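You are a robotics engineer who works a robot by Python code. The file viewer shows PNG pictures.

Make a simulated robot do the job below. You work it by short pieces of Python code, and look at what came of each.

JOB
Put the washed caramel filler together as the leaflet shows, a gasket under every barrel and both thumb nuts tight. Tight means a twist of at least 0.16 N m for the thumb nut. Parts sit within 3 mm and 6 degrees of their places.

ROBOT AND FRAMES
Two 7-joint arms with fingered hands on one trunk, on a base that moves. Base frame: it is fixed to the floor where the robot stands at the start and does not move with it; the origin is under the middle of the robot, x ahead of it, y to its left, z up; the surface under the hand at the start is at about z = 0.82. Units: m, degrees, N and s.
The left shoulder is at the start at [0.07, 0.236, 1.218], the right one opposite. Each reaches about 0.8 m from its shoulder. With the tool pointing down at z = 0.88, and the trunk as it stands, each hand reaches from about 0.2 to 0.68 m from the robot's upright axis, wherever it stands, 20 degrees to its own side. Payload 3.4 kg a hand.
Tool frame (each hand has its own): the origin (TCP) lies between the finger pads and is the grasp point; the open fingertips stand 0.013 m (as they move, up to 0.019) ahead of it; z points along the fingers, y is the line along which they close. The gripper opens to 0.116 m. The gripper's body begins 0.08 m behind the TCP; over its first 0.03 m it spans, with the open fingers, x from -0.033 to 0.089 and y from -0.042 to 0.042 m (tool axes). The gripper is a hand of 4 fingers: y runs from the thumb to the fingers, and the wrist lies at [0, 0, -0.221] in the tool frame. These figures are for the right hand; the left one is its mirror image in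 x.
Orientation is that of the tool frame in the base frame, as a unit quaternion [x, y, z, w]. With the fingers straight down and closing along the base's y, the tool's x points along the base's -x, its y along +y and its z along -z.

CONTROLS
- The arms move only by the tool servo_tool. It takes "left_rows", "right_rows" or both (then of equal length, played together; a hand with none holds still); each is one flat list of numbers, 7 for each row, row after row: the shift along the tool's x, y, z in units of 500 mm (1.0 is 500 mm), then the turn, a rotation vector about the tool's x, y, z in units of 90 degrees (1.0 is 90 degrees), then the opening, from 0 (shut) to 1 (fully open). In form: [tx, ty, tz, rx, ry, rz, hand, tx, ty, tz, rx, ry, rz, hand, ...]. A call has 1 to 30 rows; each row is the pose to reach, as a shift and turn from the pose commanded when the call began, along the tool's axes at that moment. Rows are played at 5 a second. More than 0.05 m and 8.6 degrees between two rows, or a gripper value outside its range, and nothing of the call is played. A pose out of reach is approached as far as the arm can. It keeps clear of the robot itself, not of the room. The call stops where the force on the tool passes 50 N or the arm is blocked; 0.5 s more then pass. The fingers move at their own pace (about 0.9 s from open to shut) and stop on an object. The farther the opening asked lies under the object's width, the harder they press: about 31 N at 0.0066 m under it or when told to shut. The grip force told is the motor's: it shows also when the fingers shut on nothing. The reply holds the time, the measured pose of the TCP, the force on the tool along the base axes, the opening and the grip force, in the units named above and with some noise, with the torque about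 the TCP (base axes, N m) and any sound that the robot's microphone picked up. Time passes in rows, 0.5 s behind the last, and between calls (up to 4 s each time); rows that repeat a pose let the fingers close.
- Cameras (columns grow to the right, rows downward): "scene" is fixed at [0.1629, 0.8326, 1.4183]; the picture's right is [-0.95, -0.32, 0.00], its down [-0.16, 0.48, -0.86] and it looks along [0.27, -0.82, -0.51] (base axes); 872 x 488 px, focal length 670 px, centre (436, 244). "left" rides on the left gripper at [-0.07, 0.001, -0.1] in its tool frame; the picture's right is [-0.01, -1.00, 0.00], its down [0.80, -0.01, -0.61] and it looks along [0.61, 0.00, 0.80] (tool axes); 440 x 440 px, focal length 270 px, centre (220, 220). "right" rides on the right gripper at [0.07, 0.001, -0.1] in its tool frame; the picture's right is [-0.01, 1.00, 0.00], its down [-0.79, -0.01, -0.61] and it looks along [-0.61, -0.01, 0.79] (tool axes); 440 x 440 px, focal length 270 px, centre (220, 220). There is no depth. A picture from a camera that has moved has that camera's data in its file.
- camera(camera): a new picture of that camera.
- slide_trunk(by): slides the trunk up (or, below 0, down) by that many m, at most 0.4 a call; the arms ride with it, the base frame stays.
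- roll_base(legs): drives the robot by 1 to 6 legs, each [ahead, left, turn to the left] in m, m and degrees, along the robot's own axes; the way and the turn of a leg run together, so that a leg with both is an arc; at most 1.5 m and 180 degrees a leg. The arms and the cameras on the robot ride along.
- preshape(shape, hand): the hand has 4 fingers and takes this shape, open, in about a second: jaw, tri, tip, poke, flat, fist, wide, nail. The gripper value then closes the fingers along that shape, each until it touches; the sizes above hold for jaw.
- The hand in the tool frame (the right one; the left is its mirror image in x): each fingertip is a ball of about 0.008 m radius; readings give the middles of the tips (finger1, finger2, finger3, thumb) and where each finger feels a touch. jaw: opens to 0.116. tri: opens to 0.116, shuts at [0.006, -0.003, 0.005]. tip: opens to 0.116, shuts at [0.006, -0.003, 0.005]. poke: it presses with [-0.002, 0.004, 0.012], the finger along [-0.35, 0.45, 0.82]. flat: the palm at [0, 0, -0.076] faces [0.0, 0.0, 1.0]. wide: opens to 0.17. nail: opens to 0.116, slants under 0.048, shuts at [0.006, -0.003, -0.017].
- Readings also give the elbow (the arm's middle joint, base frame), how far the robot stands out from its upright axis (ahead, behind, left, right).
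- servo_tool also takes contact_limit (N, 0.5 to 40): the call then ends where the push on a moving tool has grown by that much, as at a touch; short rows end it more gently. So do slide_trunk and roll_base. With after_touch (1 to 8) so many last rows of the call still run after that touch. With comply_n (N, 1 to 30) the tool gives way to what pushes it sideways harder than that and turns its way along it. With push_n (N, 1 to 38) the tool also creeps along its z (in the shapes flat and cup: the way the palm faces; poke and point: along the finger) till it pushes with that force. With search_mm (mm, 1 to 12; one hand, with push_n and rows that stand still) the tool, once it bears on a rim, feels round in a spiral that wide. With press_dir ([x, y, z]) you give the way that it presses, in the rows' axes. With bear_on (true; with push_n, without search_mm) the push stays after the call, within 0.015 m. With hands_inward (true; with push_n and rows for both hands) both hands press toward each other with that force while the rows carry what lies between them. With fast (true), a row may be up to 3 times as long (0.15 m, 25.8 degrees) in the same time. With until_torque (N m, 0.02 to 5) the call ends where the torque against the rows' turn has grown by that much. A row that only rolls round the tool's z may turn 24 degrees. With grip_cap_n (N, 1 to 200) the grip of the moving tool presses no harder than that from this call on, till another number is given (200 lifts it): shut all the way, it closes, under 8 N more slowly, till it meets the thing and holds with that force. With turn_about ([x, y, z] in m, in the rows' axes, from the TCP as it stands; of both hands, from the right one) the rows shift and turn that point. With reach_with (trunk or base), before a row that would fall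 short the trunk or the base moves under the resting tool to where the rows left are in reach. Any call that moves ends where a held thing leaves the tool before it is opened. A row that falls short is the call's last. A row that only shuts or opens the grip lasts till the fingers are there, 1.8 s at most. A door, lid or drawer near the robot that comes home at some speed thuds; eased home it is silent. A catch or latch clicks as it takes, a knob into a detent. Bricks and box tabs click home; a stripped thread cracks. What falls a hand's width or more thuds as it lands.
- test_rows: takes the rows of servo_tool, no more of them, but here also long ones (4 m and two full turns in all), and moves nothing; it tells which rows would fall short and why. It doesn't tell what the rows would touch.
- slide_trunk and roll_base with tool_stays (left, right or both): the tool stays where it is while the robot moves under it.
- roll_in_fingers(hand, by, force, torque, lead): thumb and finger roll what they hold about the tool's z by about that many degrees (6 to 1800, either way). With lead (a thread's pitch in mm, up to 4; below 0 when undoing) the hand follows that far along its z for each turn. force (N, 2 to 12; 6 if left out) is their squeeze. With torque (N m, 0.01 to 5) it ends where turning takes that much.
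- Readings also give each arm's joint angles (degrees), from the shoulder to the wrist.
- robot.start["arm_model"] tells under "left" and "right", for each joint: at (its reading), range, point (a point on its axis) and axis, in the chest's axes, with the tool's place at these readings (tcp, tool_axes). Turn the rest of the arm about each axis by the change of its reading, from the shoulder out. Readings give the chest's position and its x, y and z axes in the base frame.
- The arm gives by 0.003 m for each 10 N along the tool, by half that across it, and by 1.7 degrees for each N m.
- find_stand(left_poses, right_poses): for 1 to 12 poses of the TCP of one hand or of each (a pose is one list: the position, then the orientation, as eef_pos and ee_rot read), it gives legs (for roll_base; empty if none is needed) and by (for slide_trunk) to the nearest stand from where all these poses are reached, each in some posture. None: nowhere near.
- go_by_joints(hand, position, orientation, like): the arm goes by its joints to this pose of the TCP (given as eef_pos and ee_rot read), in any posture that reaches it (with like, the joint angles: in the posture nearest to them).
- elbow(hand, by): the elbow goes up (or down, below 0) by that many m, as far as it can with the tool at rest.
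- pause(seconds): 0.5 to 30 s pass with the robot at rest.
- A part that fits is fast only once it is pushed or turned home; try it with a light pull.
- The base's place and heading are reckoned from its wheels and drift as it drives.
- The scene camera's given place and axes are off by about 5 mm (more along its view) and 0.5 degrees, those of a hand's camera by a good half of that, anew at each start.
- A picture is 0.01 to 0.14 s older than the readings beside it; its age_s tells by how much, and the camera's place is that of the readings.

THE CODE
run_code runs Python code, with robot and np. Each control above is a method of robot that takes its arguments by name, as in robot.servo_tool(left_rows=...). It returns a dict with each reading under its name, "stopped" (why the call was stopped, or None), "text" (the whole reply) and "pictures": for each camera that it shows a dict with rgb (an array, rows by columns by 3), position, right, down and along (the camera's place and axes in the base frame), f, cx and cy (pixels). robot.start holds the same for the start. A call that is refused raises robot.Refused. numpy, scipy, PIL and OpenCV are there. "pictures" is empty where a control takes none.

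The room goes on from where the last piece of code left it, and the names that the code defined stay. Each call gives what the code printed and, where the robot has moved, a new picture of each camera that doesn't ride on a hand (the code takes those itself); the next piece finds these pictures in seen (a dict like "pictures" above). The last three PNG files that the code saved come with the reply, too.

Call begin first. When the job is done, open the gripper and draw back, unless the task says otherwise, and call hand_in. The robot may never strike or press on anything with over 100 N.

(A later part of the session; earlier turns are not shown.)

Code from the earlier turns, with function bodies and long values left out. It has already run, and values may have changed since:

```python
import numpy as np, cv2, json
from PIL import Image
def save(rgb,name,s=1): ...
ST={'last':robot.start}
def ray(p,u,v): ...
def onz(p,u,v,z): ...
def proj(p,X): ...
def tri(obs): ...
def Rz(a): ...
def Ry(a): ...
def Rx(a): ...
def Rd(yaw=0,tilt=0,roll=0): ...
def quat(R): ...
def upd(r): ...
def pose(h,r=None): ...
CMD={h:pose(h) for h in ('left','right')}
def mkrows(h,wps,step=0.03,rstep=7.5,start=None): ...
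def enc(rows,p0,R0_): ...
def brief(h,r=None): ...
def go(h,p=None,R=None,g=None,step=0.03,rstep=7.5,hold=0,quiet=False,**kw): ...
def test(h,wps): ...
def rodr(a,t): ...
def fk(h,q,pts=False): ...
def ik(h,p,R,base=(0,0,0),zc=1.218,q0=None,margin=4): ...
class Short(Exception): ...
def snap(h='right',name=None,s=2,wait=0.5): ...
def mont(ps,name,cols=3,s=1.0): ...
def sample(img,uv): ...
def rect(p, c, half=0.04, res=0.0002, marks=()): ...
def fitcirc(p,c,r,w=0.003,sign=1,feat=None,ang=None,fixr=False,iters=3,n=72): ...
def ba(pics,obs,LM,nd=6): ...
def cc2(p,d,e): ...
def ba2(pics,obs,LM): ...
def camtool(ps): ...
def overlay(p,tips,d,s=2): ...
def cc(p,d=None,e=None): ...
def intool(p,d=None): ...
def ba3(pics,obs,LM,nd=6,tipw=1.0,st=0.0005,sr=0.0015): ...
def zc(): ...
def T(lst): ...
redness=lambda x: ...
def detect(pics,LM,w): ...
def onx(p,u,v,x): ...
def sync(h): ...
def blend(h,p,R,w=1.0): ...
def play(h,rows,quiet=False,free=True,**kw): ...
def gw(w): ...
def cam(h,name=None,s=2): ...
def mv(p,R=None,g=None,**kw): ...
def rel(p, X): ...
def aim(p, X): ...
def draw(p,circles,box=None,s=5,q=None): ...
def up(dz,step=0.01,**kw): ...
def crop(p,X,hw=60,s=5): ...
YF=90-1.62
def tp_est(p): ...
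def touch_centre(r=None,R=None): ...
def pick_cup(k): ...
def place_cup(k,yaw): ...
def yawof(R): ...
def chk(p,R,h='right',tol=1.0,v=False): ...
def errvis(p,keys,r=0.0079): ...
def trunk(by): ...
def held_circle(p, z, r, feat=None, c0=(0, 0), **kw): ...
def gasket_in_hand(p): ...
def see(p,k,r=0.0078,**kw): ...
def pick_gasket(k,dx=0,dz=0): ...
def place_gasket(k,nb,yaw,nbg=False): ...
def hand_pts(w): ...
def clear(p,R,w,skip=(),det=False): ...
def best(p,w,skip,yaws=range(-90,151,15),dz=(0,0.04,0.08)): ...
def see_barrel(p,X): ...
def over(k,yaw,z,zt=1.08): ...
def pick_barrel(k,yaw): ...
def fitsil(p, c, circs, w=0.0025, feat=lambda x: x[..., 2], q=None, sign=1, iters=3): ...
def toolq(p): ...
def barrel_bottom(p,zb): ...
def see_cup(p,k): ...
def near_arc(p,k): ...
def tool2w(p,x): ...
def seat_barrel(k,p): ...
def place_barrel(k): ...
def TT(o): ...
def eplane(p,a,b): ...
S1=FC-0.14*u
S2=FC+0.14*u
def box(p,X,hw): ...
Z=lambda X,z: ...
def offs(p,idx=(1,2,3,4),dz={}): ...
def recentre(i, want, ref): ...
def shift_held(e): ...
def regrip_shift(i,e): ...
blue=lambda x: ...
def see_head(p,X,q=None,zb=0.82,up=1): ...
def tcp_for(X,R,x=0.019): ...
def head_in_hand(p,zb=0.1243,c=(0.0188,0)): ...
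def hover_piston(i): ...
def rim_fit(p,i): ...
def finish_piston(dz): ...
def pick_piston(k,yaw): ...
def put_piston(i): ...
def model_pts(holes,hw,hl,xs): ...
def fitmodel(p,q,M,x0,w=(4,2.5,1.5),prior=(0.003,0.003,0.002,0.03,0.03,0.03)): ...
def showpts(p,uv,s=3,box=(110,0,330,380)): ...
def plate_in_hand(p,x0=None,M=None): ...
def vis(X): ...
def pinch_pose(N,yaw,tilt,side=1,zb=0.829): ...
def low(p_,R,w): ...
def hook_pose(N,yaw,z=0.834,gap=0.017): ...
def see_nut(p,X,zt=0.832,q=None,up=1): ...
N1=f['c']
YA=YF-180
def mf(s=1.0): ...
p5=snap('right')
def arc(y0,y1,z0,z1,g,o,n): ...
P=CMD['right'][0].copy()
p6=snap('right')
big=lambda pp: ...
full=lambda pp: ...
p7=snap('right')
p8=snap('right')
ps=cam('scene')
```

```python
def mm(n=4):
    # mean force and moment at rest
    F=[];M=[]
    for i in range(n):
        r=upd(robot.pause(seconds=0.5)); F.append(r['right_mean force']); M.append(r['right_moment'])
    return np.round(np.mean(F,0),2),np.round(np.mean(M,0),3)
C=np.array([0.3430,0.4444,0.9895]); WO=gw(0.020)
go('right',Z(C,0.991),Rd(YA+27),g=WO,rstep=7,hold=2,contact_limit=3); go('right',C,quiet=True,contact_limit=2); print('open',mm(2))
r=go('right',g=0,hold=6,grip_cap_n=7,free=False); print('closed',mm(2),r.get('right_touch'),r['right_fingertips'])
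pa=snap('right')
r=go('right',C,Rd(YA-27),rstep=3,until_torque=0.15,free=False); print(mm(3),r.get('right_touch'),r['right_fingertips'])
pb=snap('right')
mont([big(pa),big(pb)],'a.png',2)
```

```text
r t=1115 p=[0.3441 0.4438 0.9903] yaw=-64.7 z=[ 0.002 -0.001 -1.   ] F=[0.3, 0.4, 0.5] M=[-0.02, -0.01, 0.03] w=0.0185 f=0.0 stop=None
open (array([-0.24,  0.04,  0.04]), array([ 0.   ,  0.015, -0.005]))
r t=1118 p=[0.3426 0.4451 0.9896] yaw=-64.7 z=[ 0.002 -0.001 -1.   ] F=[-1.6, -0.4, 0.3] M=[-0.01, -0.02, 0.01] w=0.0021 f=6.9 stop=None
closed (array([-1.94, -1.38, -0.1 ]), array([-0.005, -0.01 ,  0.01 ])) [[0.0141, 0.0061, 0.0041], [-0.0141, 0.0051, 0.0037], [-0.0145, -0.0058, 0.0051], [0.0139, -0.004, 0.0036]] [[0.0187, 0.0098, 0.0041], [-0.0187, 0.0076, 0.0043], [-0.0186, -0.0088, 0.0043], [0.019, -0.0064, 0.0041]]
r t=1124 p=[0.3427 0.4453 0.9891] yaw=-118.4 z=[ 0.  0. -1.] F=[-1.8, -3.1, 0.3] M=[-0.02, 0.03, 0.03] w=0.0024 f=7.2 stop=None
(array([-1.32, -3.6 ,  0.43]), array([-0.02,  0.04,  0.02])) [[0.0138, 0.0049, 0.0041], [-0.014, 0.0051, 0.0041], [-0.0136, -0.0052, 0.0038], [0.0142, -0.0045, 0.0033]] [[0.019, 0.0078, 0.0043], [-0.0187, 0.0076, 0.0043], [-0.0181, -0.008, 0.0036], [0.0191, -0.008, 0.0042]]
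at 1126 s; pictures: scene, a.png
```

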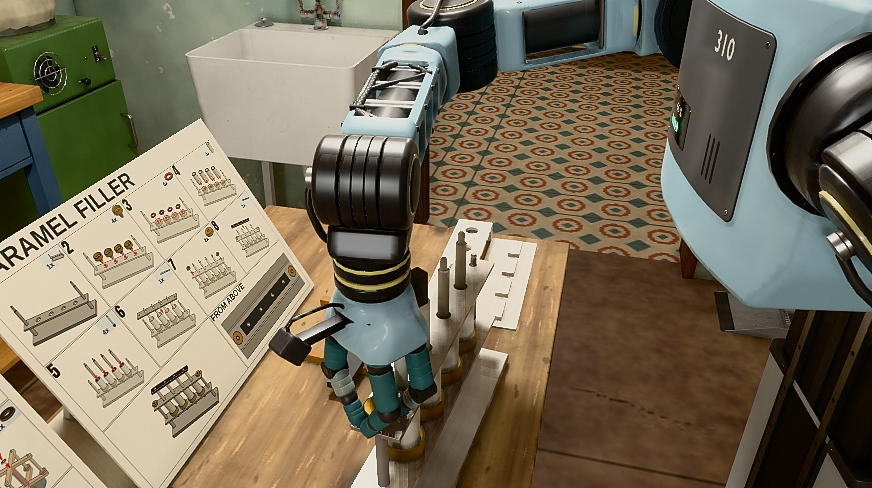

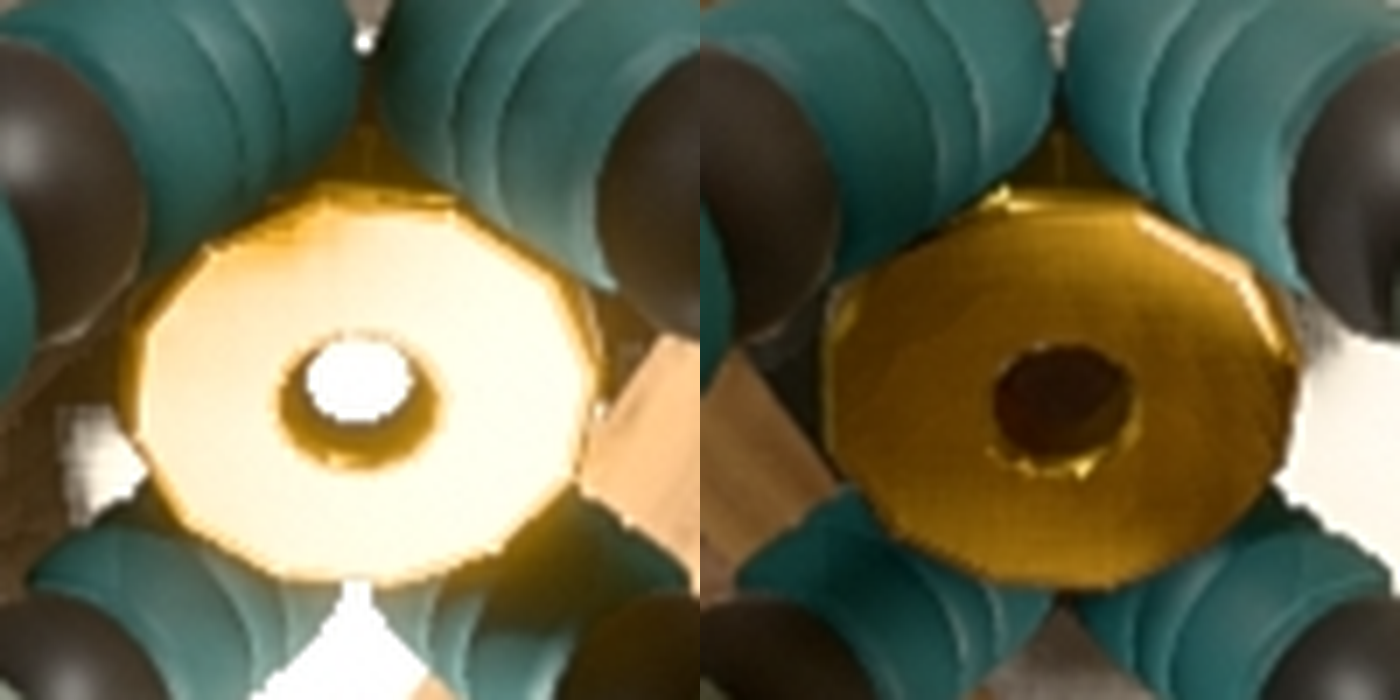

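```python
C=np.array([0.3426,0.4437,0.9895])
PICS=[]
def stroke(Y,amp=27,ut=0.12,rstep=4,cap=7,pic=True,adapt=True):
    global C
    go('right',g=WO,hold=3,quiet=True,free=False)
    r=go('right',C+[0,0,0.0008],Rd(Y+amp),rstep=9,hold=1,quiet=True,free=False,contact_limit=4)
    if r['stopped']: raise Short('touch on the way back')
    go('right',C,quiet=True,free=False)
    f0=np.array(ST['last']['right_contact_force'])
    if pic: PICS.append(snap('right'))
    go('right',g=0,hold=5,grip_cap_n=cap,quiet=True,free=False); fa=mf(0.5)
    r=go('right',C,Rd(Y-amp),rstep=rstep,until_torque=ut,quiet=True,free=False)
    st=r['stopped']; yw=yawof(pose('right')[1]); fb,mb=mm(3); tips=np.array(ST['last']['right_fingertips'])
    print(f"C={np.round(C,4)} open={f0} closed={fa} end={fb} M={mb} turned={Y+amp-yw:.0f} shear={1000*(tips[0,1]+tips[3,1]-tips[1,1]-tips[2,1])/4:.1f} touches={touch_centre()[0]} stop={bool(st)}")
    if adapt and not st: C[:2]+=np.clip((fa[:2]+fb[:2])/2*0.00013,-0.0004,0.0004)
    return st,mb
for i in range(6):
    st,mb=stroke(YA)
    if st or abs(mb[2])>0.1: break
mont([np.array(Image.fromarray(pp['rgb']).crop((170,150,270,250)).resize((450,450),Image.LANCZOS)) for pp in PICS],'a.png',3)
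```

```text
C=[0.3426 0.4437 0.9895] open=[-0.1 -0.3 -0.5] closed=[ 1.27 -0.15  0.17] end=[-0.84 -0.58  0.12] M=[-0.01   0.01   0.027] turned=54 shear=0.6 touches=4 stop=False
C=[0.3426 0.4437 0.9895] open=[-0.1  0.   0. ] closed=[ 0.91  1.84 -0.24] end=[ 1.71  0.5  -0.  ] M=[-0.013 -0.017 -0.013] turned=54 shear=0.5 touches=4 stop=False
C=[0.3428 0.4438 0.9895] open=[-1.1  1.  -0.2] closed=[-0.42 -0.27  0.14] end=[ 0.77  3.97 -0.  ] M=[0.013 0.01  0.047] turned=54 shear=1.0 touches=4 stop=False
C=[0.3428 0.444  0.9895] open=[ 0.4  0.2 -0.1] closed=[ 0.09 -0.67 -0.06] end=[-0.85  0.05  0.14] M=[-0.007  0.007  0.013] turned=54 shear=-0.4 touches=4 stop=False
C=[0.3428 0.444  0.9895] open=[ 0.  -0.3 -0.6] closed=[0.02 0.2  0.09] end=[0.   2.27 0.35] M=[0.02  0.013 0.033] turned=54 shear=0.0 touches=4 stop=False
C=[0.3428 0.4442 0.9895] open=[-0.1 -0.5 -0.5] closed=[ 0.85 -1.28 -0.33] end=[ 0.12 -4.42 -0.1 ] M=[-0.003 -0.007  0.027] turned=54 shear=-0.2 touches=4 stop=False
at 1196 s; pictures: scene, a.png
```

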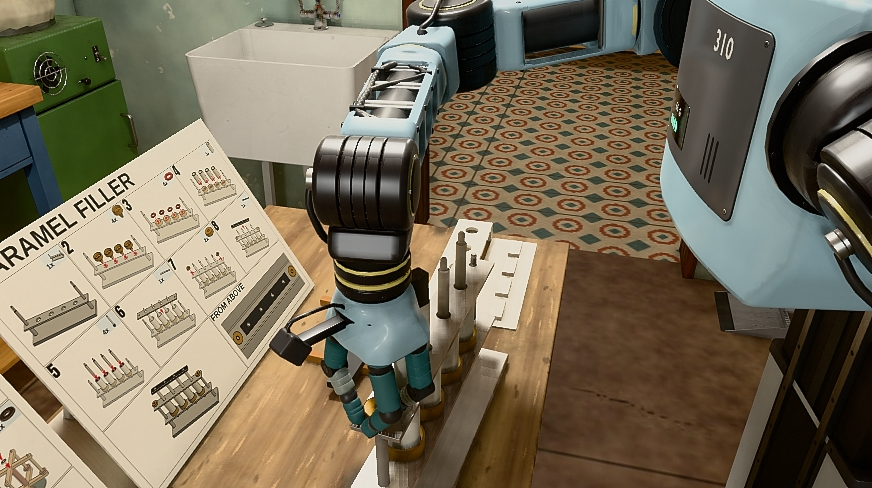

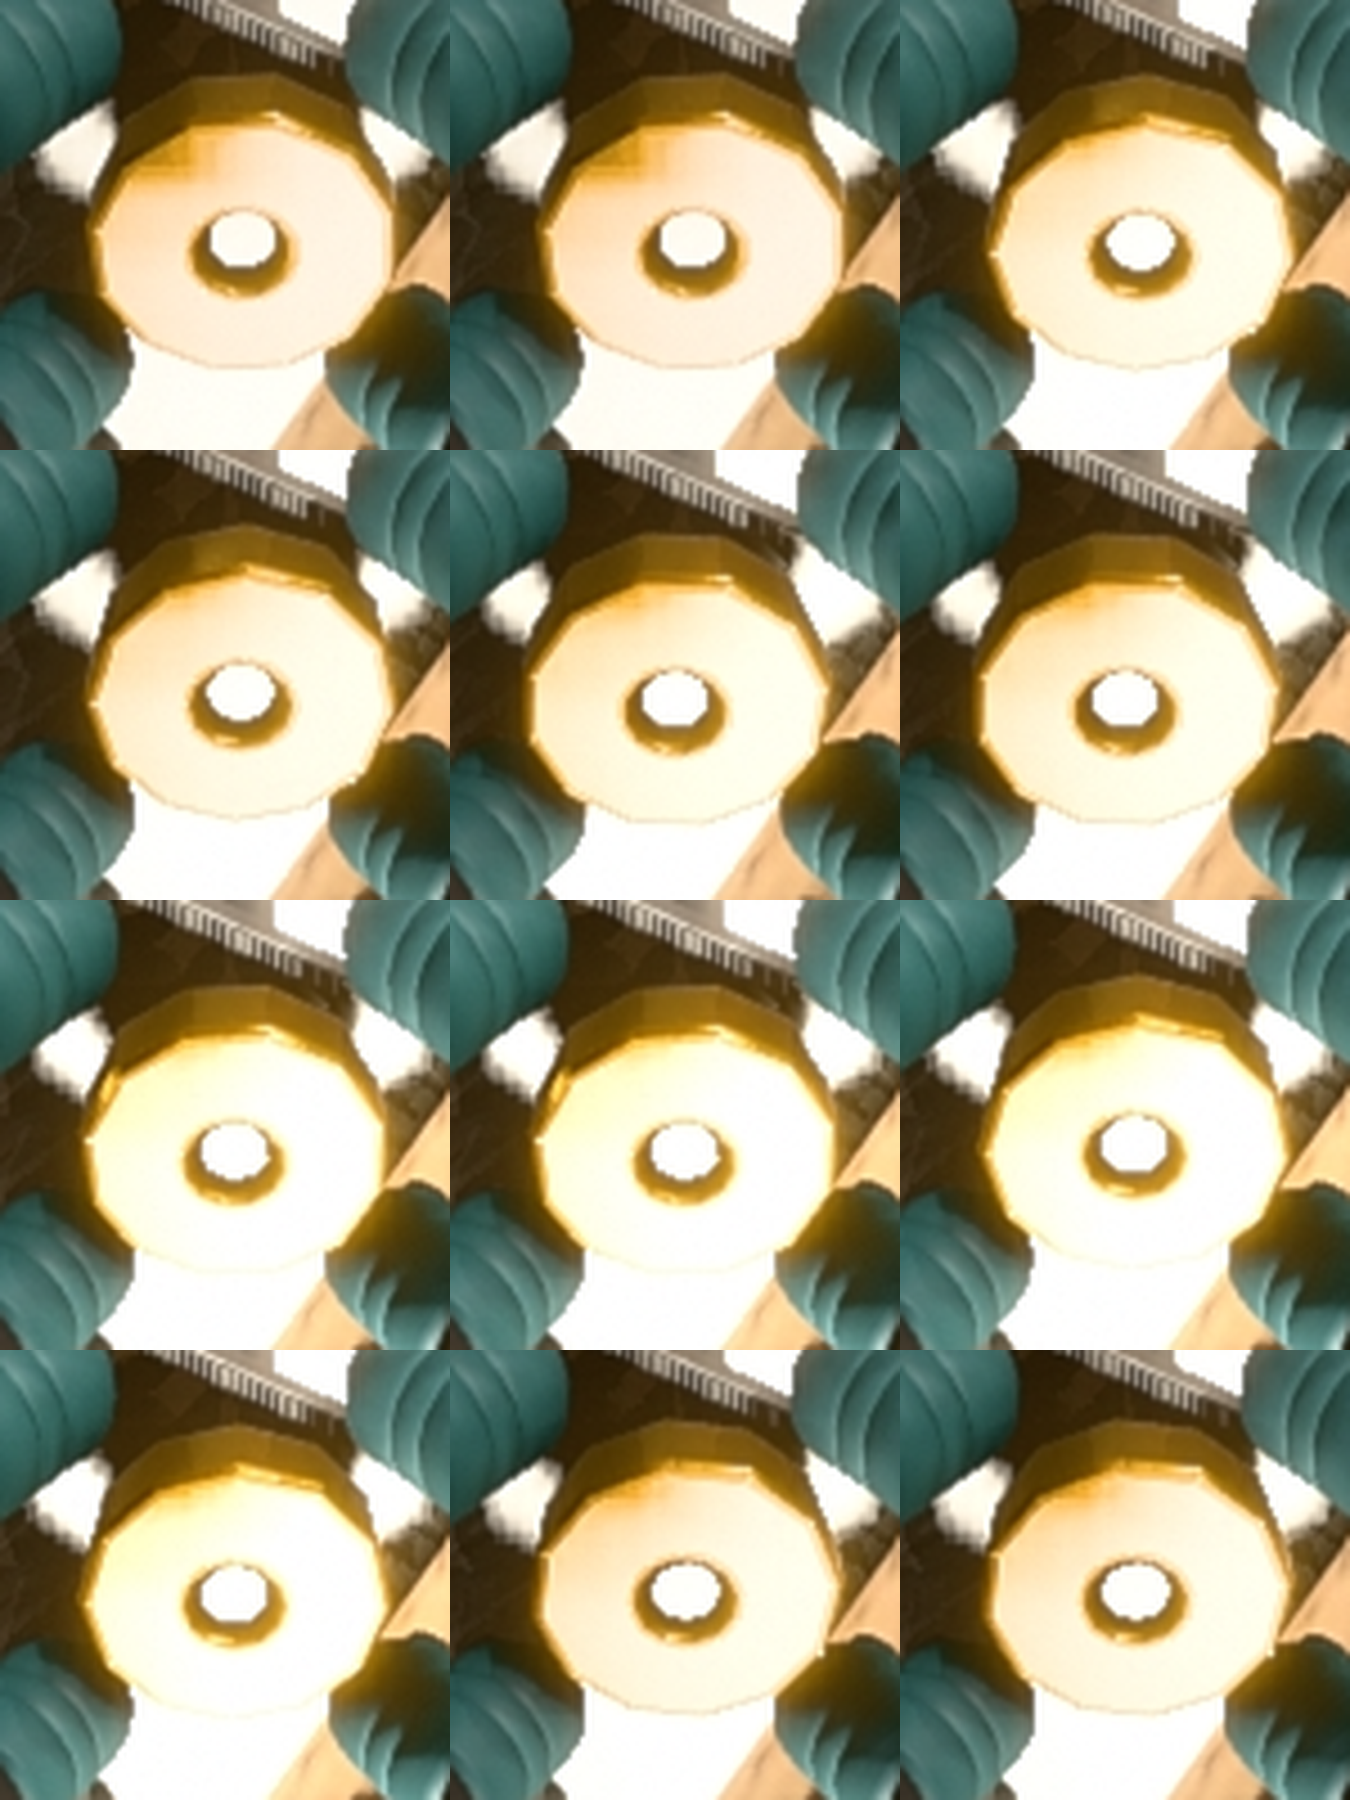

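```python
SP=PICS[::2]
for dz in (0.001,0.002,0.0):
    r=go('right',C+[0,0,dz],quiet=True,free=False); print(dz,mf(0.8),ST['last']['right_eef_pos'])
def depth(p):
    q=dict(p); q['est']=(np.zeros(3),np.eye(3)); q['e']=None
    h=fitcirc(q,[0,0,-0.002],0.005,w=0.002,sign=1,ang=(60,300),fixr=True); s=fitcirc(q,[0.001,0,-0.002],0.0034,w=0.0015,sign=-1,ang=(70,290),fixr=True)
    if h is None or s is None: return None
    return np.round(1000*(s['c']-h['c'])[:2],2),np.round(1000*h['c'][:2],2),h['inl'],s['inl']
for p in SP: print(depth(p))
```

```text
0.001 [-0.31 -1.68 -2.15] [0.3423, 0.4441, 0.9885]
0.002 [-0.67 -1.39 -2.49] [0.3423, 0.444, 0.9885]
0.0 [-0.45 -1.47 -0.08] [0.3425, 0.4438, 0.9882]
(array([2.11, 0.1 ]), array([-0.41,  0.77]), 0.8055555555555556, 1.0)
(array([1.77, 0.  ]), array([-0.43,  0.69]), 0.875, 0.9722222222222222)
(array([ 1.92, -0.  ]), array([-1.32, -0.82]), 0.9305555555555556, 0.9861111111111112)
(array([1.6 , 0.19]), array([-1.39,  0.01]), 0.9166666666666666, 0.8611111111111112)
(array([ 1.4 , -0.04]), array([-0.31,  0.09]), 0.8472222222222222, 1.0)
(array([1.32, 0.05]), array([0.1 , 0.18]), 0.9166666666666666, 0.9861111111111112)
at 1200 s; pictures: scene
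```

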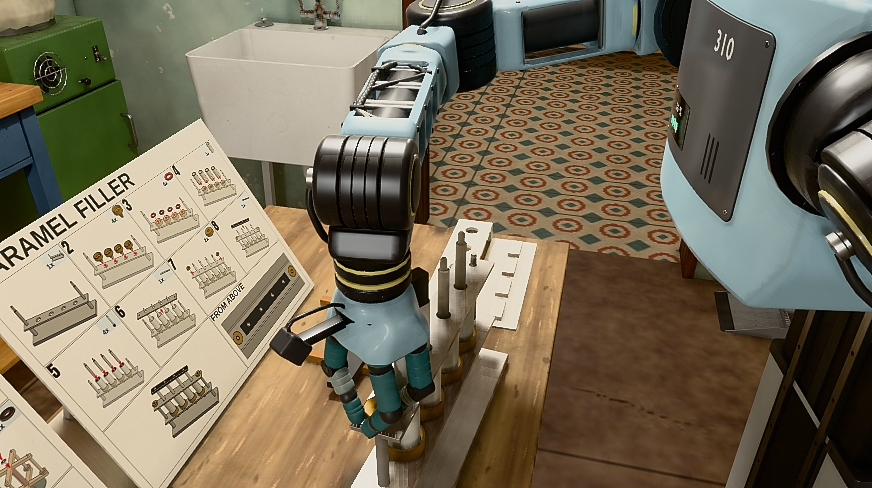

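```python
for i in range(10):
    st,mb=stroke(YA,ut=0.10,rstep=3.5)
    print('   ',depth(PICS[-1]))
    if st or abs(mb[2])>0.09: break
save(big(PICS[-1]),'a.png',1)
```

```text
C=[0.3428 0.4438 0.9895] open=[ 0.5 -0.7  0.6] closed=[0.73 2.13 0.12] end=[2.45 0.65 0.23] M=[ 0.01  -0.027  0.017] turned=54 shear=-0.6 touches=4 stop=False
    (array([ 1.26, -0.07]), array([ 0.63, -0.06]), 0.9583333333333334, 0.8472222222222222)
C=[0.343  0.444  0.9895] open=[-0.1 -0.1  0.3] closed=[-0.57 -0.5   0.17] end=[-0.33 -0.59  0.28] M=[-0.013  0.007  0.037] turned=54 shear=-0.1 touches=4 stop=False
    (array([1.03, 0.  ]), array([ 0.82, -0.61]), 0.875, 0.9444444444444444)
C=[0.343  0.4439 0.9895] open=[-0.2  0.6 -0.5] closed=[ 0.14 -0.22  0.27] end=[ 0.08 -4.2   0.02] M=[ 0.    -0.03   0.027] turned=54 shear=0.2 touches=4 stop=False
    (array([1.03, 0.03]), array([ 0.68, -0.44]), 0.9305555555555556, 0.9722222222222222)
C=[0.343  0.4436 0.9895] open=[-0.2  0.  -0.2] closed=[-0.81  0.29 -0.44] end=[-0.33 -0.56 -0.07] M=[-0.007 -0.01   0.027] turned=54 shear=-0.2 touches=4 stop=False
    (array([0.81, 0.02]), array([ 0.87, -0.43]), 0.8611111111111112, 1.0)
C=[0.3429 0.4436 0.9895] open=[ 0.4  0.2 -0.4] closed=[-0.24  1.66  0.14] end=[-0.53 -0.31  0.  ] M=[0.01  0.    0.033] turned=54 shear=1.7 touches=4 stop=False
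    (array([0.58, 0.05]), array([ 1.16, -0.01]), 0.8888888888888888, 1.0)
C=[0.3429 0.4437 0.9895] open=[ 0.4 -0.5 -0.1] closed=[ 0.59  0.65 -0.26] end=[2.61 1.44 0.06] M=[-0.007 -0.01   0.02 ] turned=54 shear=0.2 touches=4 stop=False
    (array([0.48, 0.  ]), array([1.8 , 0.04]), 0.7222222222222222, 1.0)
C=[0.3431 0.4438 0.9895] open=[-0.2  0.3 -0.5] closed=[-0.28  0.96  0.16] end=[-0.72 -0.23  0.08] M=[ 0.02  -0.003  0.043] turned=54 shear=0.7 touches=4 stop=False
    (array([ 0.58, -0.03]), array([ 0.65, -0.26]), 0.9444444444444444, 1.0)
C=[0.343  0.4439 0.9895] open=[ 0.  -0.5  0.3] closed=[ 0.58  1.21 -0.06] end=[-0.17  0.22  1.74] M=[ 0.017 -0.01   0.053] turned=54 shear=0.5 touches=4 stop=False
    (array([0.3 , 0.06]), array([ 1.43, -0.13]), 0.8472222222222222, 0.9861111111111112)
C=[0.343  0.444  0.9895] open=[ 0.6  0.2 -0.1] closed=[0.81 0.08 0.32] end=[2.17 1.25 0.08] M=[-0.    -0.017  0.017] turned=54 shear=-0.5 touches=4 stop=False
    (array([0.23, 0.01]), array([ 0.84, -0.59]), 0.875, 1.0)
C=[0.3432 0.4441 0.9895] open=[-0.3 -0.1 -0.5] closed=[-0.64  0.42  0.21] end=[-1.28 -0.46 -2.78] M=[0.007 0.013 0.037] turned=54 shear=0.4 touches=4 stop=False
    (array([0.2 , 0.08]), array([ 0.93, -0.4 ]), 0.9305555555555556, 1.0)
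at 1321 s; pictures: scene, a.png
```

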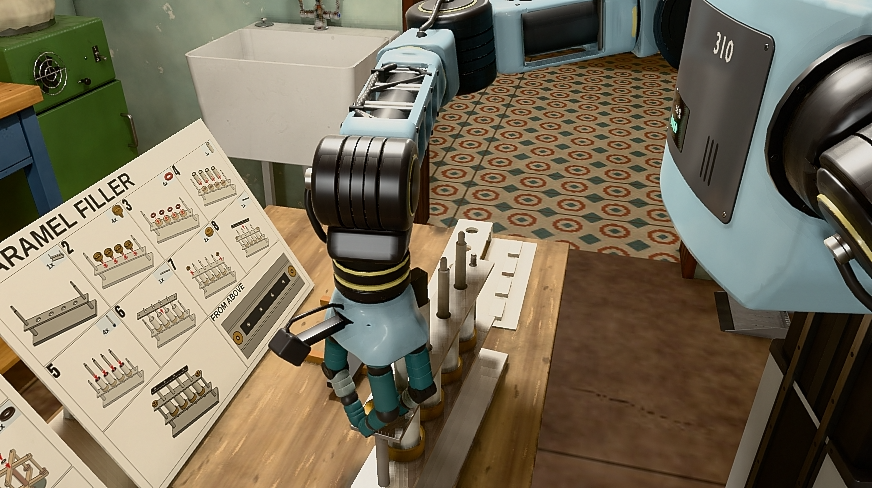

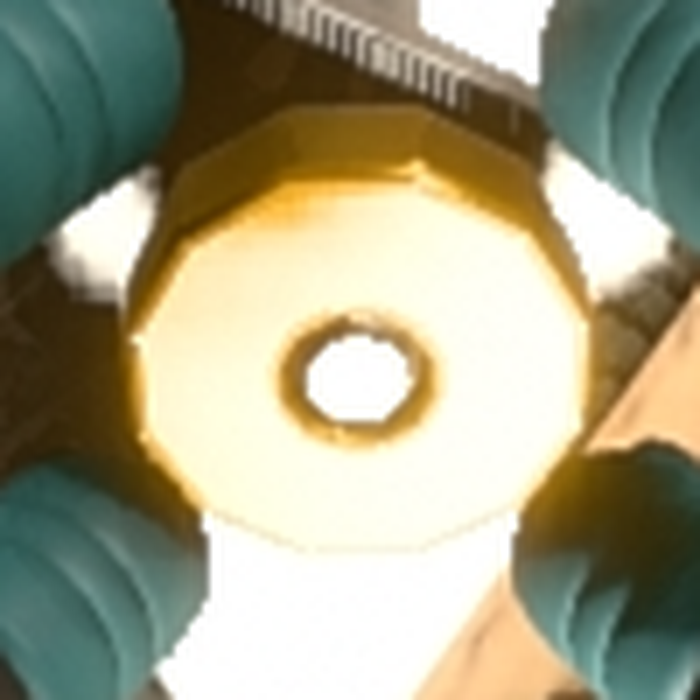

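```python
C2=C.copy()
go('right',g=gw(0.024),hold=3,quiet=True,free=False)
go('right',C+[0,0,0.002],Rd(YA),rstep=7,quiet=True,contact_limit=4)
go('right',Z(C,1.03),step=0.006,quiet=True,contact_limit=4)
mv(Z(C,1.10),step=0.02)
REF_SC=cam('scene')
for yw in(-20,0,20):
    try: chk(Z(N1,0.834),Rd(yw),v=True)
    except Short: print('short')
mv([0.42,0.25,1.10],Rd(-55),step=0.035,quiet=True)
mv([0.52,0.0,1.08],Rd(-10),g=gw(0.036),step=0.035)
REF_SC=cam('scene')
```

```text
r t=1328 p=[0.3427 0.4449 1.1002] yaw=-91.5 z=[ 0.006 -0.    -1.   ] F=[-0.4, 0.8, 0.7] M=[-0.03, 0.01, -0.02] w=0.0265 f=0.0 stop=None
ik [ 0.586 -0.077  0.834] [ 61.  59. -87.  66.  85. -64. -46.] 0.0
ik [ 0.586 -0.077  0.834] [ 61.  59. -87.  66.  85. -64. -66.] 0.0
ik [ 0.586 -0.077  0.834] [ 61.  59. -87.  67.  85. -64. -86.] 0.0
r t=1333 p=[ 0.5192 -0.0024  1.0782] yaw=-10.0 z=[ 0.002  0.002 -1.   ] F=[-0.7, -0.3, 0.6] M=[0.02, 0.01, 0.0] w=0.0373 f=0.1 stop=None
at 1333 s; pictures: scene
```

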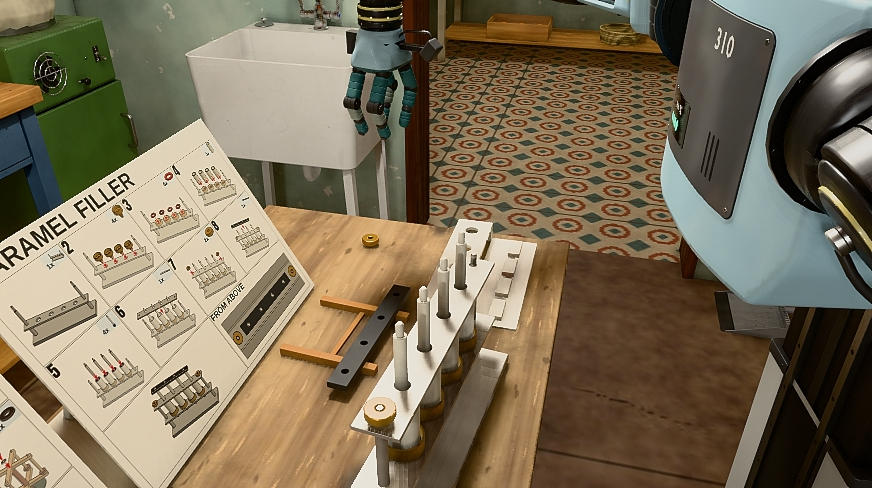

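```python
mv(Z(N1,0.92),Rd(0),step=0.03,quiet=True)
mv(Z(N1,0.865),step=0.015)
p=snap('right')
s=see_nut(p,N1); print(s, aim(p,s['c']))
h=fitcirc(p,Z(s['c'],0.832),0.005,w=0.002,sign=1); print(h)
save(draw(p,[(s['c'],0.0147),(s['c'],0.005)],box(p,s['c'],80),5),'a.png',1)
```

```text
r t=1336 p=[ 0.5835 -0.0784  0.8647] yaw=-0.3 z=[-0.002  0.002 -1.   ] F=[-0.2, 0.3, 0.0] M=[0.01, 0.0, 0.02] w=0.0373 f=0.0 stop=None
{'c': array([ 0.5849, -0.076 ,  0.832 ]), 'inl': 0.47} [ 0.5856 -0.076   0.8326]
{'c': array([ 0.5861, -0.0756,  0.832 ]), 'r': np.float64(0.004631431584369493), 'uv': array([224.7391, 172.0586]), 'inl': 0.8333333333333334}
at 1337 s; pictures: scene, a.png
```

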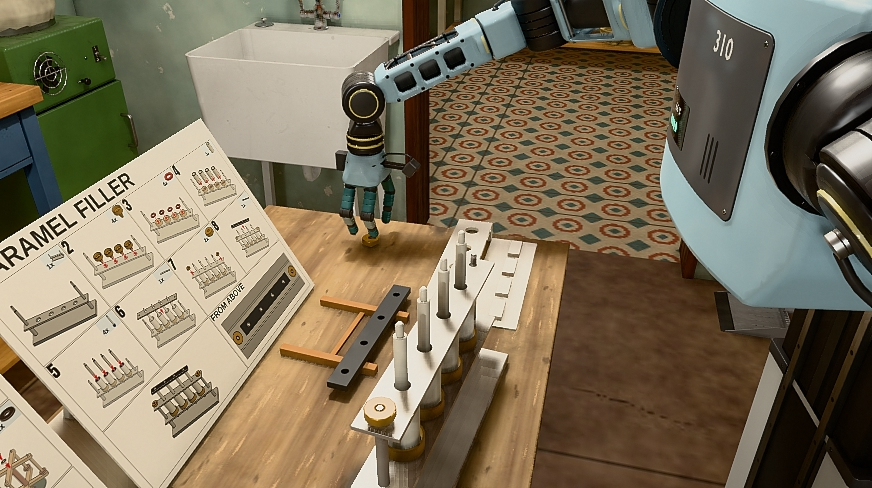

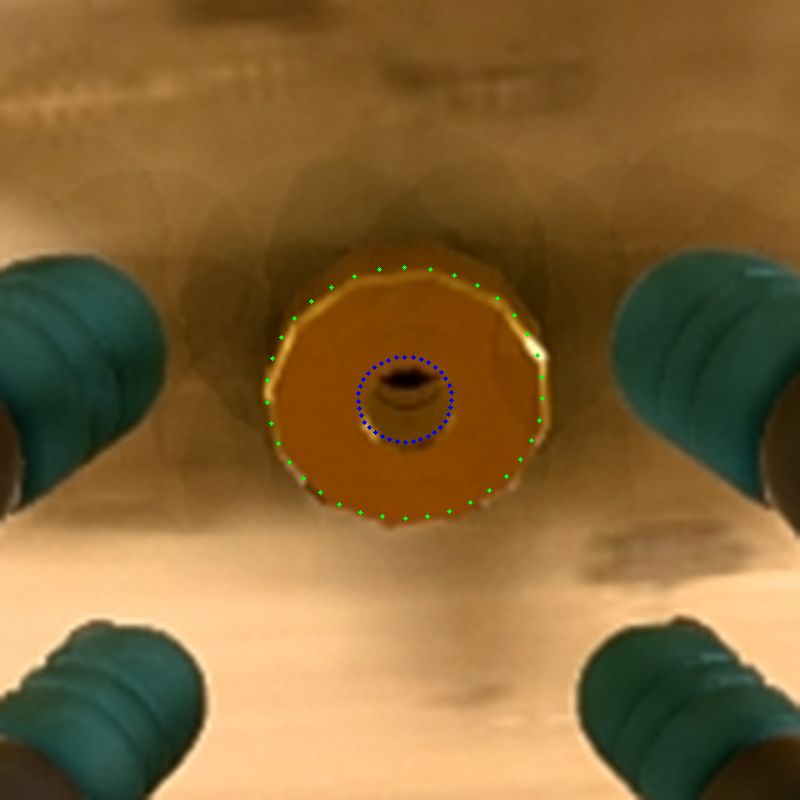

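```python
tgt=np.array([0.5857,-0.0757,0.842])
mv(tgt,step=0.007,contact_limit=4,quiet=True)
r=mv(Z(tgt,0.832),step=0.001,contact_limit=1.8)
print(CMD['right'][0],r.get('right_touch'))
up(0.0007,quiet=True)
r=go('right',g=0,hold=10,grip_cap_n=7)
print(r['right_fingertips'],r.get('right_touch'))
r=up(0.02,step=0.004)
p=snap('right'); upd(robot.pause(seconds=3)); pb=snap('right')
print(ST['last']['right_mean force'],ST['last'].get('right_touch'))
mont([big(p),big(pb)],'a.png',2)
```

```text
r t=1340 p=[ 0.5856 -0.0767  0.8337] yaw=-0.3 z=[-0.002  0.002 -1.   ] F=[0.6, 0.5, 0.4] M=[0.02, 0.02, -0.01] w=0.0374 f=0.1 stop=stopped in row 10 (right hand): the force on the tool changed by as much as was asked; the commanded pose now lies on the row's line, as far along as the tool got
[ 0.5857 -0.0757  0.8337] [[0.017, 0.0284, 0.0143], None, None, None]
r t=1344 p=[ 0.5858 -0.0766  0.8333] yaw=-0.3 z=[-0.002  0.002 -1.   ] F=[0.3, -0.2, 0.6] M=[-0.01, 0.01, 0.01] w=0.0041 f=6.5 stop=None
[[0.0189, 0.0074, 0.0038], [-0.0203, 0.0088, 0.003], [-0.019, -0.0093, 0.0038], [0.0194, -0.0069, 0.0041]] [[0.0145, 0.0055, 0.0037], [-0.0139, 0.0056, 0.0031], [-0.0144, -0.0048, 0.0044], [0.0143, -0.0039, 0.0045]]
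r t=1346 p=[ 0.585  -0.0743  0.854 ] yaw=-0.3 z=[-0.002  0.    -1.   ] F=[-0.1, 1.0, -0.7] M=[0.01, -0.03, -0.04] w=0.0041 f=7.3 stop=None
[-0.1, -0.37, -0.6] [[0.0138, 0.0048, 0.0044], [-0.0139, 0.0055, 0.004], [-0.014, -0.0051, 0.0035], [0.014, -0.0039, 0.0044]]
at 1350 s; pictures: scene, a.png
```

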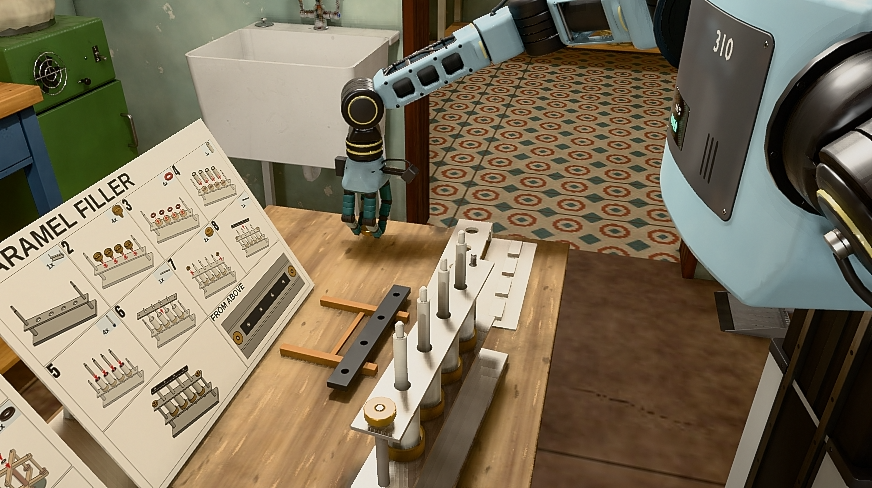

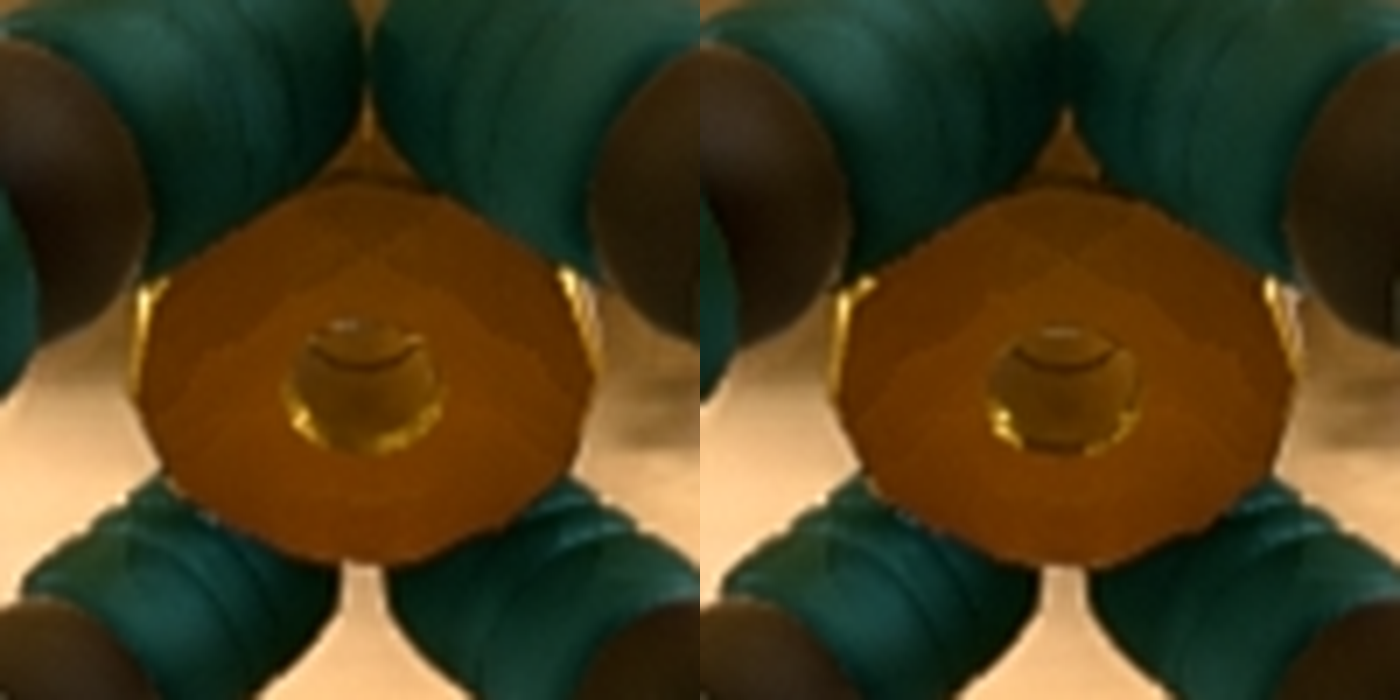

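```python
for yw in(YF-27,YF,YF+27):
    for z in (1.1,1.07,0.988):
        try: chk(Z(S1,z),Rd(yw),v=True)
        except Short: print('short')
mv(Z(N1,0.90),step=0.015,quiet=True)
mv([0.50,0.0,1.09],Rd(20),step=0.03,quiet=True)
mv([0.40,0.12,1.10],Rd(YF),step=0.025,quiet=True)
mv(Z(S1,1.10),Rd(YF),step=0.02)
p1=snap('right')
mv(Z(S1,1.076),step=0.01,quiet=True)
p2=snap('right')
ims=[draw(pp,[(Z(S1,0.990),0.003),(Z(S1,0.974),0.0045)],box(pp,Z(S1,0.985),25),14) for pp in (p1,p2)]
q=intool(p2)
h=held_circle(p2,0.0,0.005,w=0.002,sign=1); print(h)
ims+=[draw(p2,[(h['c'],0.0147),(h['c'],h['r'])],(170,150,270,250),7,q=q),full(p2)]
mont(ims,'a.png',2)
print(CMD['right'][0],p2['est'][0],p1['est'][0])
```

```text
ik [0.335 0.164 1.1  ] [ 92.  54. -80. 138.  99. -97. -52.] 0.0
ik [0.335 0.164 1.07 ] [ 88.  55. -83. 139.  93. -94. -52.] 0.0
ik [0.335 0.164 0.988] [ 73.  55. -87. 138.  75. -90. -53.] 0.0
ik [0.335 0.164 1.1  ] [ 93.  54. -81. 138.  99. -96. -79.] 0.0
ik [0.335 0.164 1.07 ] [ 88.  55. -83. 139.  93. -94. -79.] 0.0
ik [0.335 0.164 0.988] [ 73.  55. -87. 138.  75. -90. -80.] 0.0
ik [0.335 0.164 1.1  ] [  93.   54.  -81.  138.   99.  -96. -106.] 0.0
ik [0.335 0.164 1.07 ] [  87.   55.  -83.  139.   93.  -94. -106.] 0.0
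ik [0.335 0.164 0.988] [  73.   55.  -88.  138.   75.  -89. -107.] 0.0
r t=1357 p=[0.3326 0.1645 1.0983] yaw=88.5 z=[ 0.004  0.004 -1.   ] F=[-0.2, 0.2, -0.7] M=[0.0, 0.0, -0.01] w=0.0041 f=6.7 stop=None
{'c': array([-0.0013,  0.0005,  0.    ]), 'r': np.float64(0.004617839433149115), 'uv': array([223.0045, 205.8203]), 'inl': 0.6111111111111112}
[0.3348 0.1644 1.0762] [0.3345 0.1642 1.0764] [0.3335 0.1644 1.0992]
at 1360 s; pictures: scene, a.png
```

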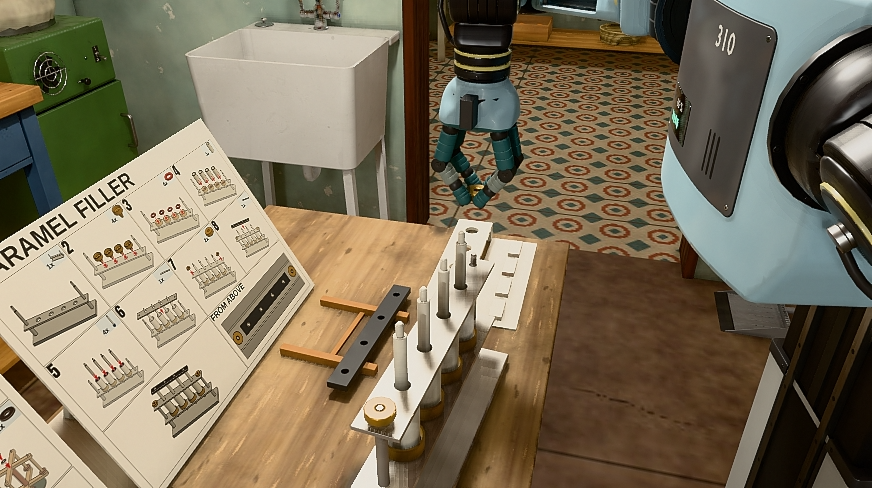

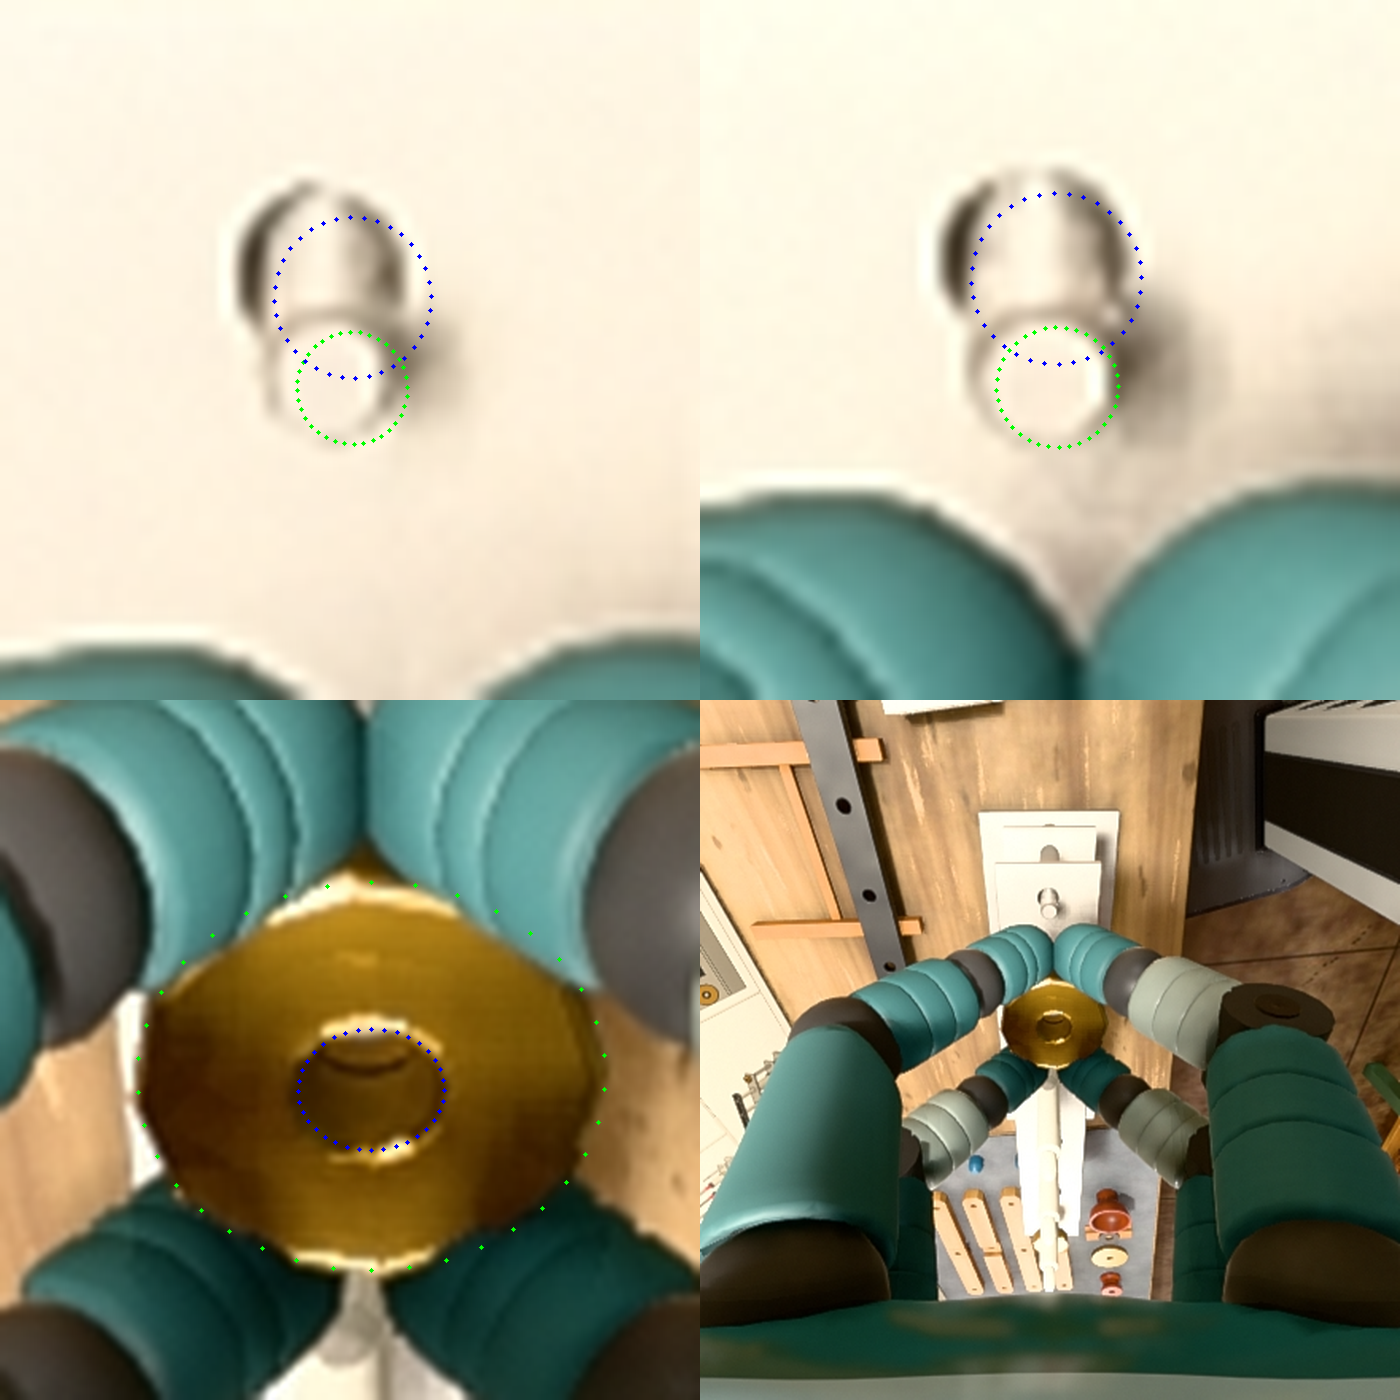

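```python
P=np.array([0.3356,0.1648,1.010])
mv(Z(P,1.03),step=0.008,quiet=True,contact_limit=4)
mv(P,Rd(YF+25),step=0.004,rstep=5,contact_limit=3)
print(mf(0.6))
r=mv(Z(P,1.004),step=0.0008,contact_limit=2.0)
P=CMD['right'][0].copy()
for i in range(24):
    P[2]-=0.0008
    go('right',P,quiet=True,free=False); f=mf(0.6); print(np.round(P,4),f,ST['last']['right_eef_pos'])
    if f[2]>2.0 and np.hypot(*f[:2])<1.5 or f[2]>3.5: break
    P[:2]+=np.clip(f[:2]*0.00012,-0.0004,0.0004)
p5=snap('right'); mont([big(p5),full(p5)],'a.png',2)
print(ST['last'].get('right_touch'))
```

```text
r t=1364 p=[0.3351 0.1649 1.0104] yaw=113.4 z=[-0.003 -0.001 -1.   ] F=[-0.4, -0.2, -1.0] M=[0.0, -0.02, 0.0] w=0.0038 f=7.2 stop=None
[-0.12 -0.01  0.19]
r t=1367 p=[0.3355 0.1653 1.0035] yaw=113.4 z=[-0.003 -0.001 -1.   ] F=[-0.1, 0.1, 0.2] M=[0.02, 0.03, -0.03] w=0.0038 f=7.6 stop=None
[0.3356 0.1649 1.0031] [ 0.17  0.   -0.65] [0.336, 0.1656, 1.003]
[0.3356 0.1649 1.0023] [ 0.24 -0.19  0.01] [0.3346, 0.1633, 1.0021]
[0.3356 0.1648 1.0015] [ 0.04  0.24 -0.47] [0.3355, 0.1648, 1.0004]
[0.3356 0.1649 1.0007] [ 0.3  -0.58 -0.69] [0.3353, 0.1649, 1.0]
[0.3357 0.1648 0.9999] [ 0.4  -0.3  -0.36] [0.3349, 0.1643, 0.9997]
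[0.3357 0.1648 0.9991] [-0.34 -0.15 -0.9 ] [0.3357, 0.1633, 0.9987]
[0.3357 0.1647 0.9983] [-0.13 -0.21 -0.58] [0.3366, 0.164, 0.998]
[0.3357 0.1647 0.9975] [-0.18  0.16 -0.71] [0.3363, 0.1641, 0.9976]
[0.3356 0.1647 0.9967] [-0.07 -0.04 -0.66] [0.336, 0.1643, 0.996]
[0.3356 0.1647 0.9959] [ 0.3  -0.48 -0.34] [0.3359, 0.1643, 0.9956]
[0.3357 0.1647 0.9951] [ 0.16 -0.39 -0.51] [0.3353, 0.1659, 0.9955]
[0.3357 0.1646 0.9943] [-0.01  0.16 -0.58] [0.3359, 0.164, 0.9923]
[0.3357 0.1646 0.9935] [ 0.29 -0.03 -0.38] [0.3352, 0.1642, 0.9919]
[0.3357 0.1646 0.9927] [-0.06 -0.41 -0.19] [0.3353, 0.1642, 0.9919]
[0.3357 0.1646 0.9919] [0.77 0.21 0.41] [0.3366, 0.1643, 0.992]
[0.3358 0.1646 0.9911] [0.54 1.41 2.36] [0.3351, 0.1635, 0.9907]
[0.3359 0.1648 0.9903] [ 1.15 -0.2   3.36] [0.335, 0.1636, 0.9907]
[[0.014, 0.0047, 0.0032], [-0.0142, 0.0066, 0.0033], [-0.0138, -0.0048, 0.0032], [0.0138, -0.0031, 0.0035]]
at 1386 s; pictures: scene, a.png
```

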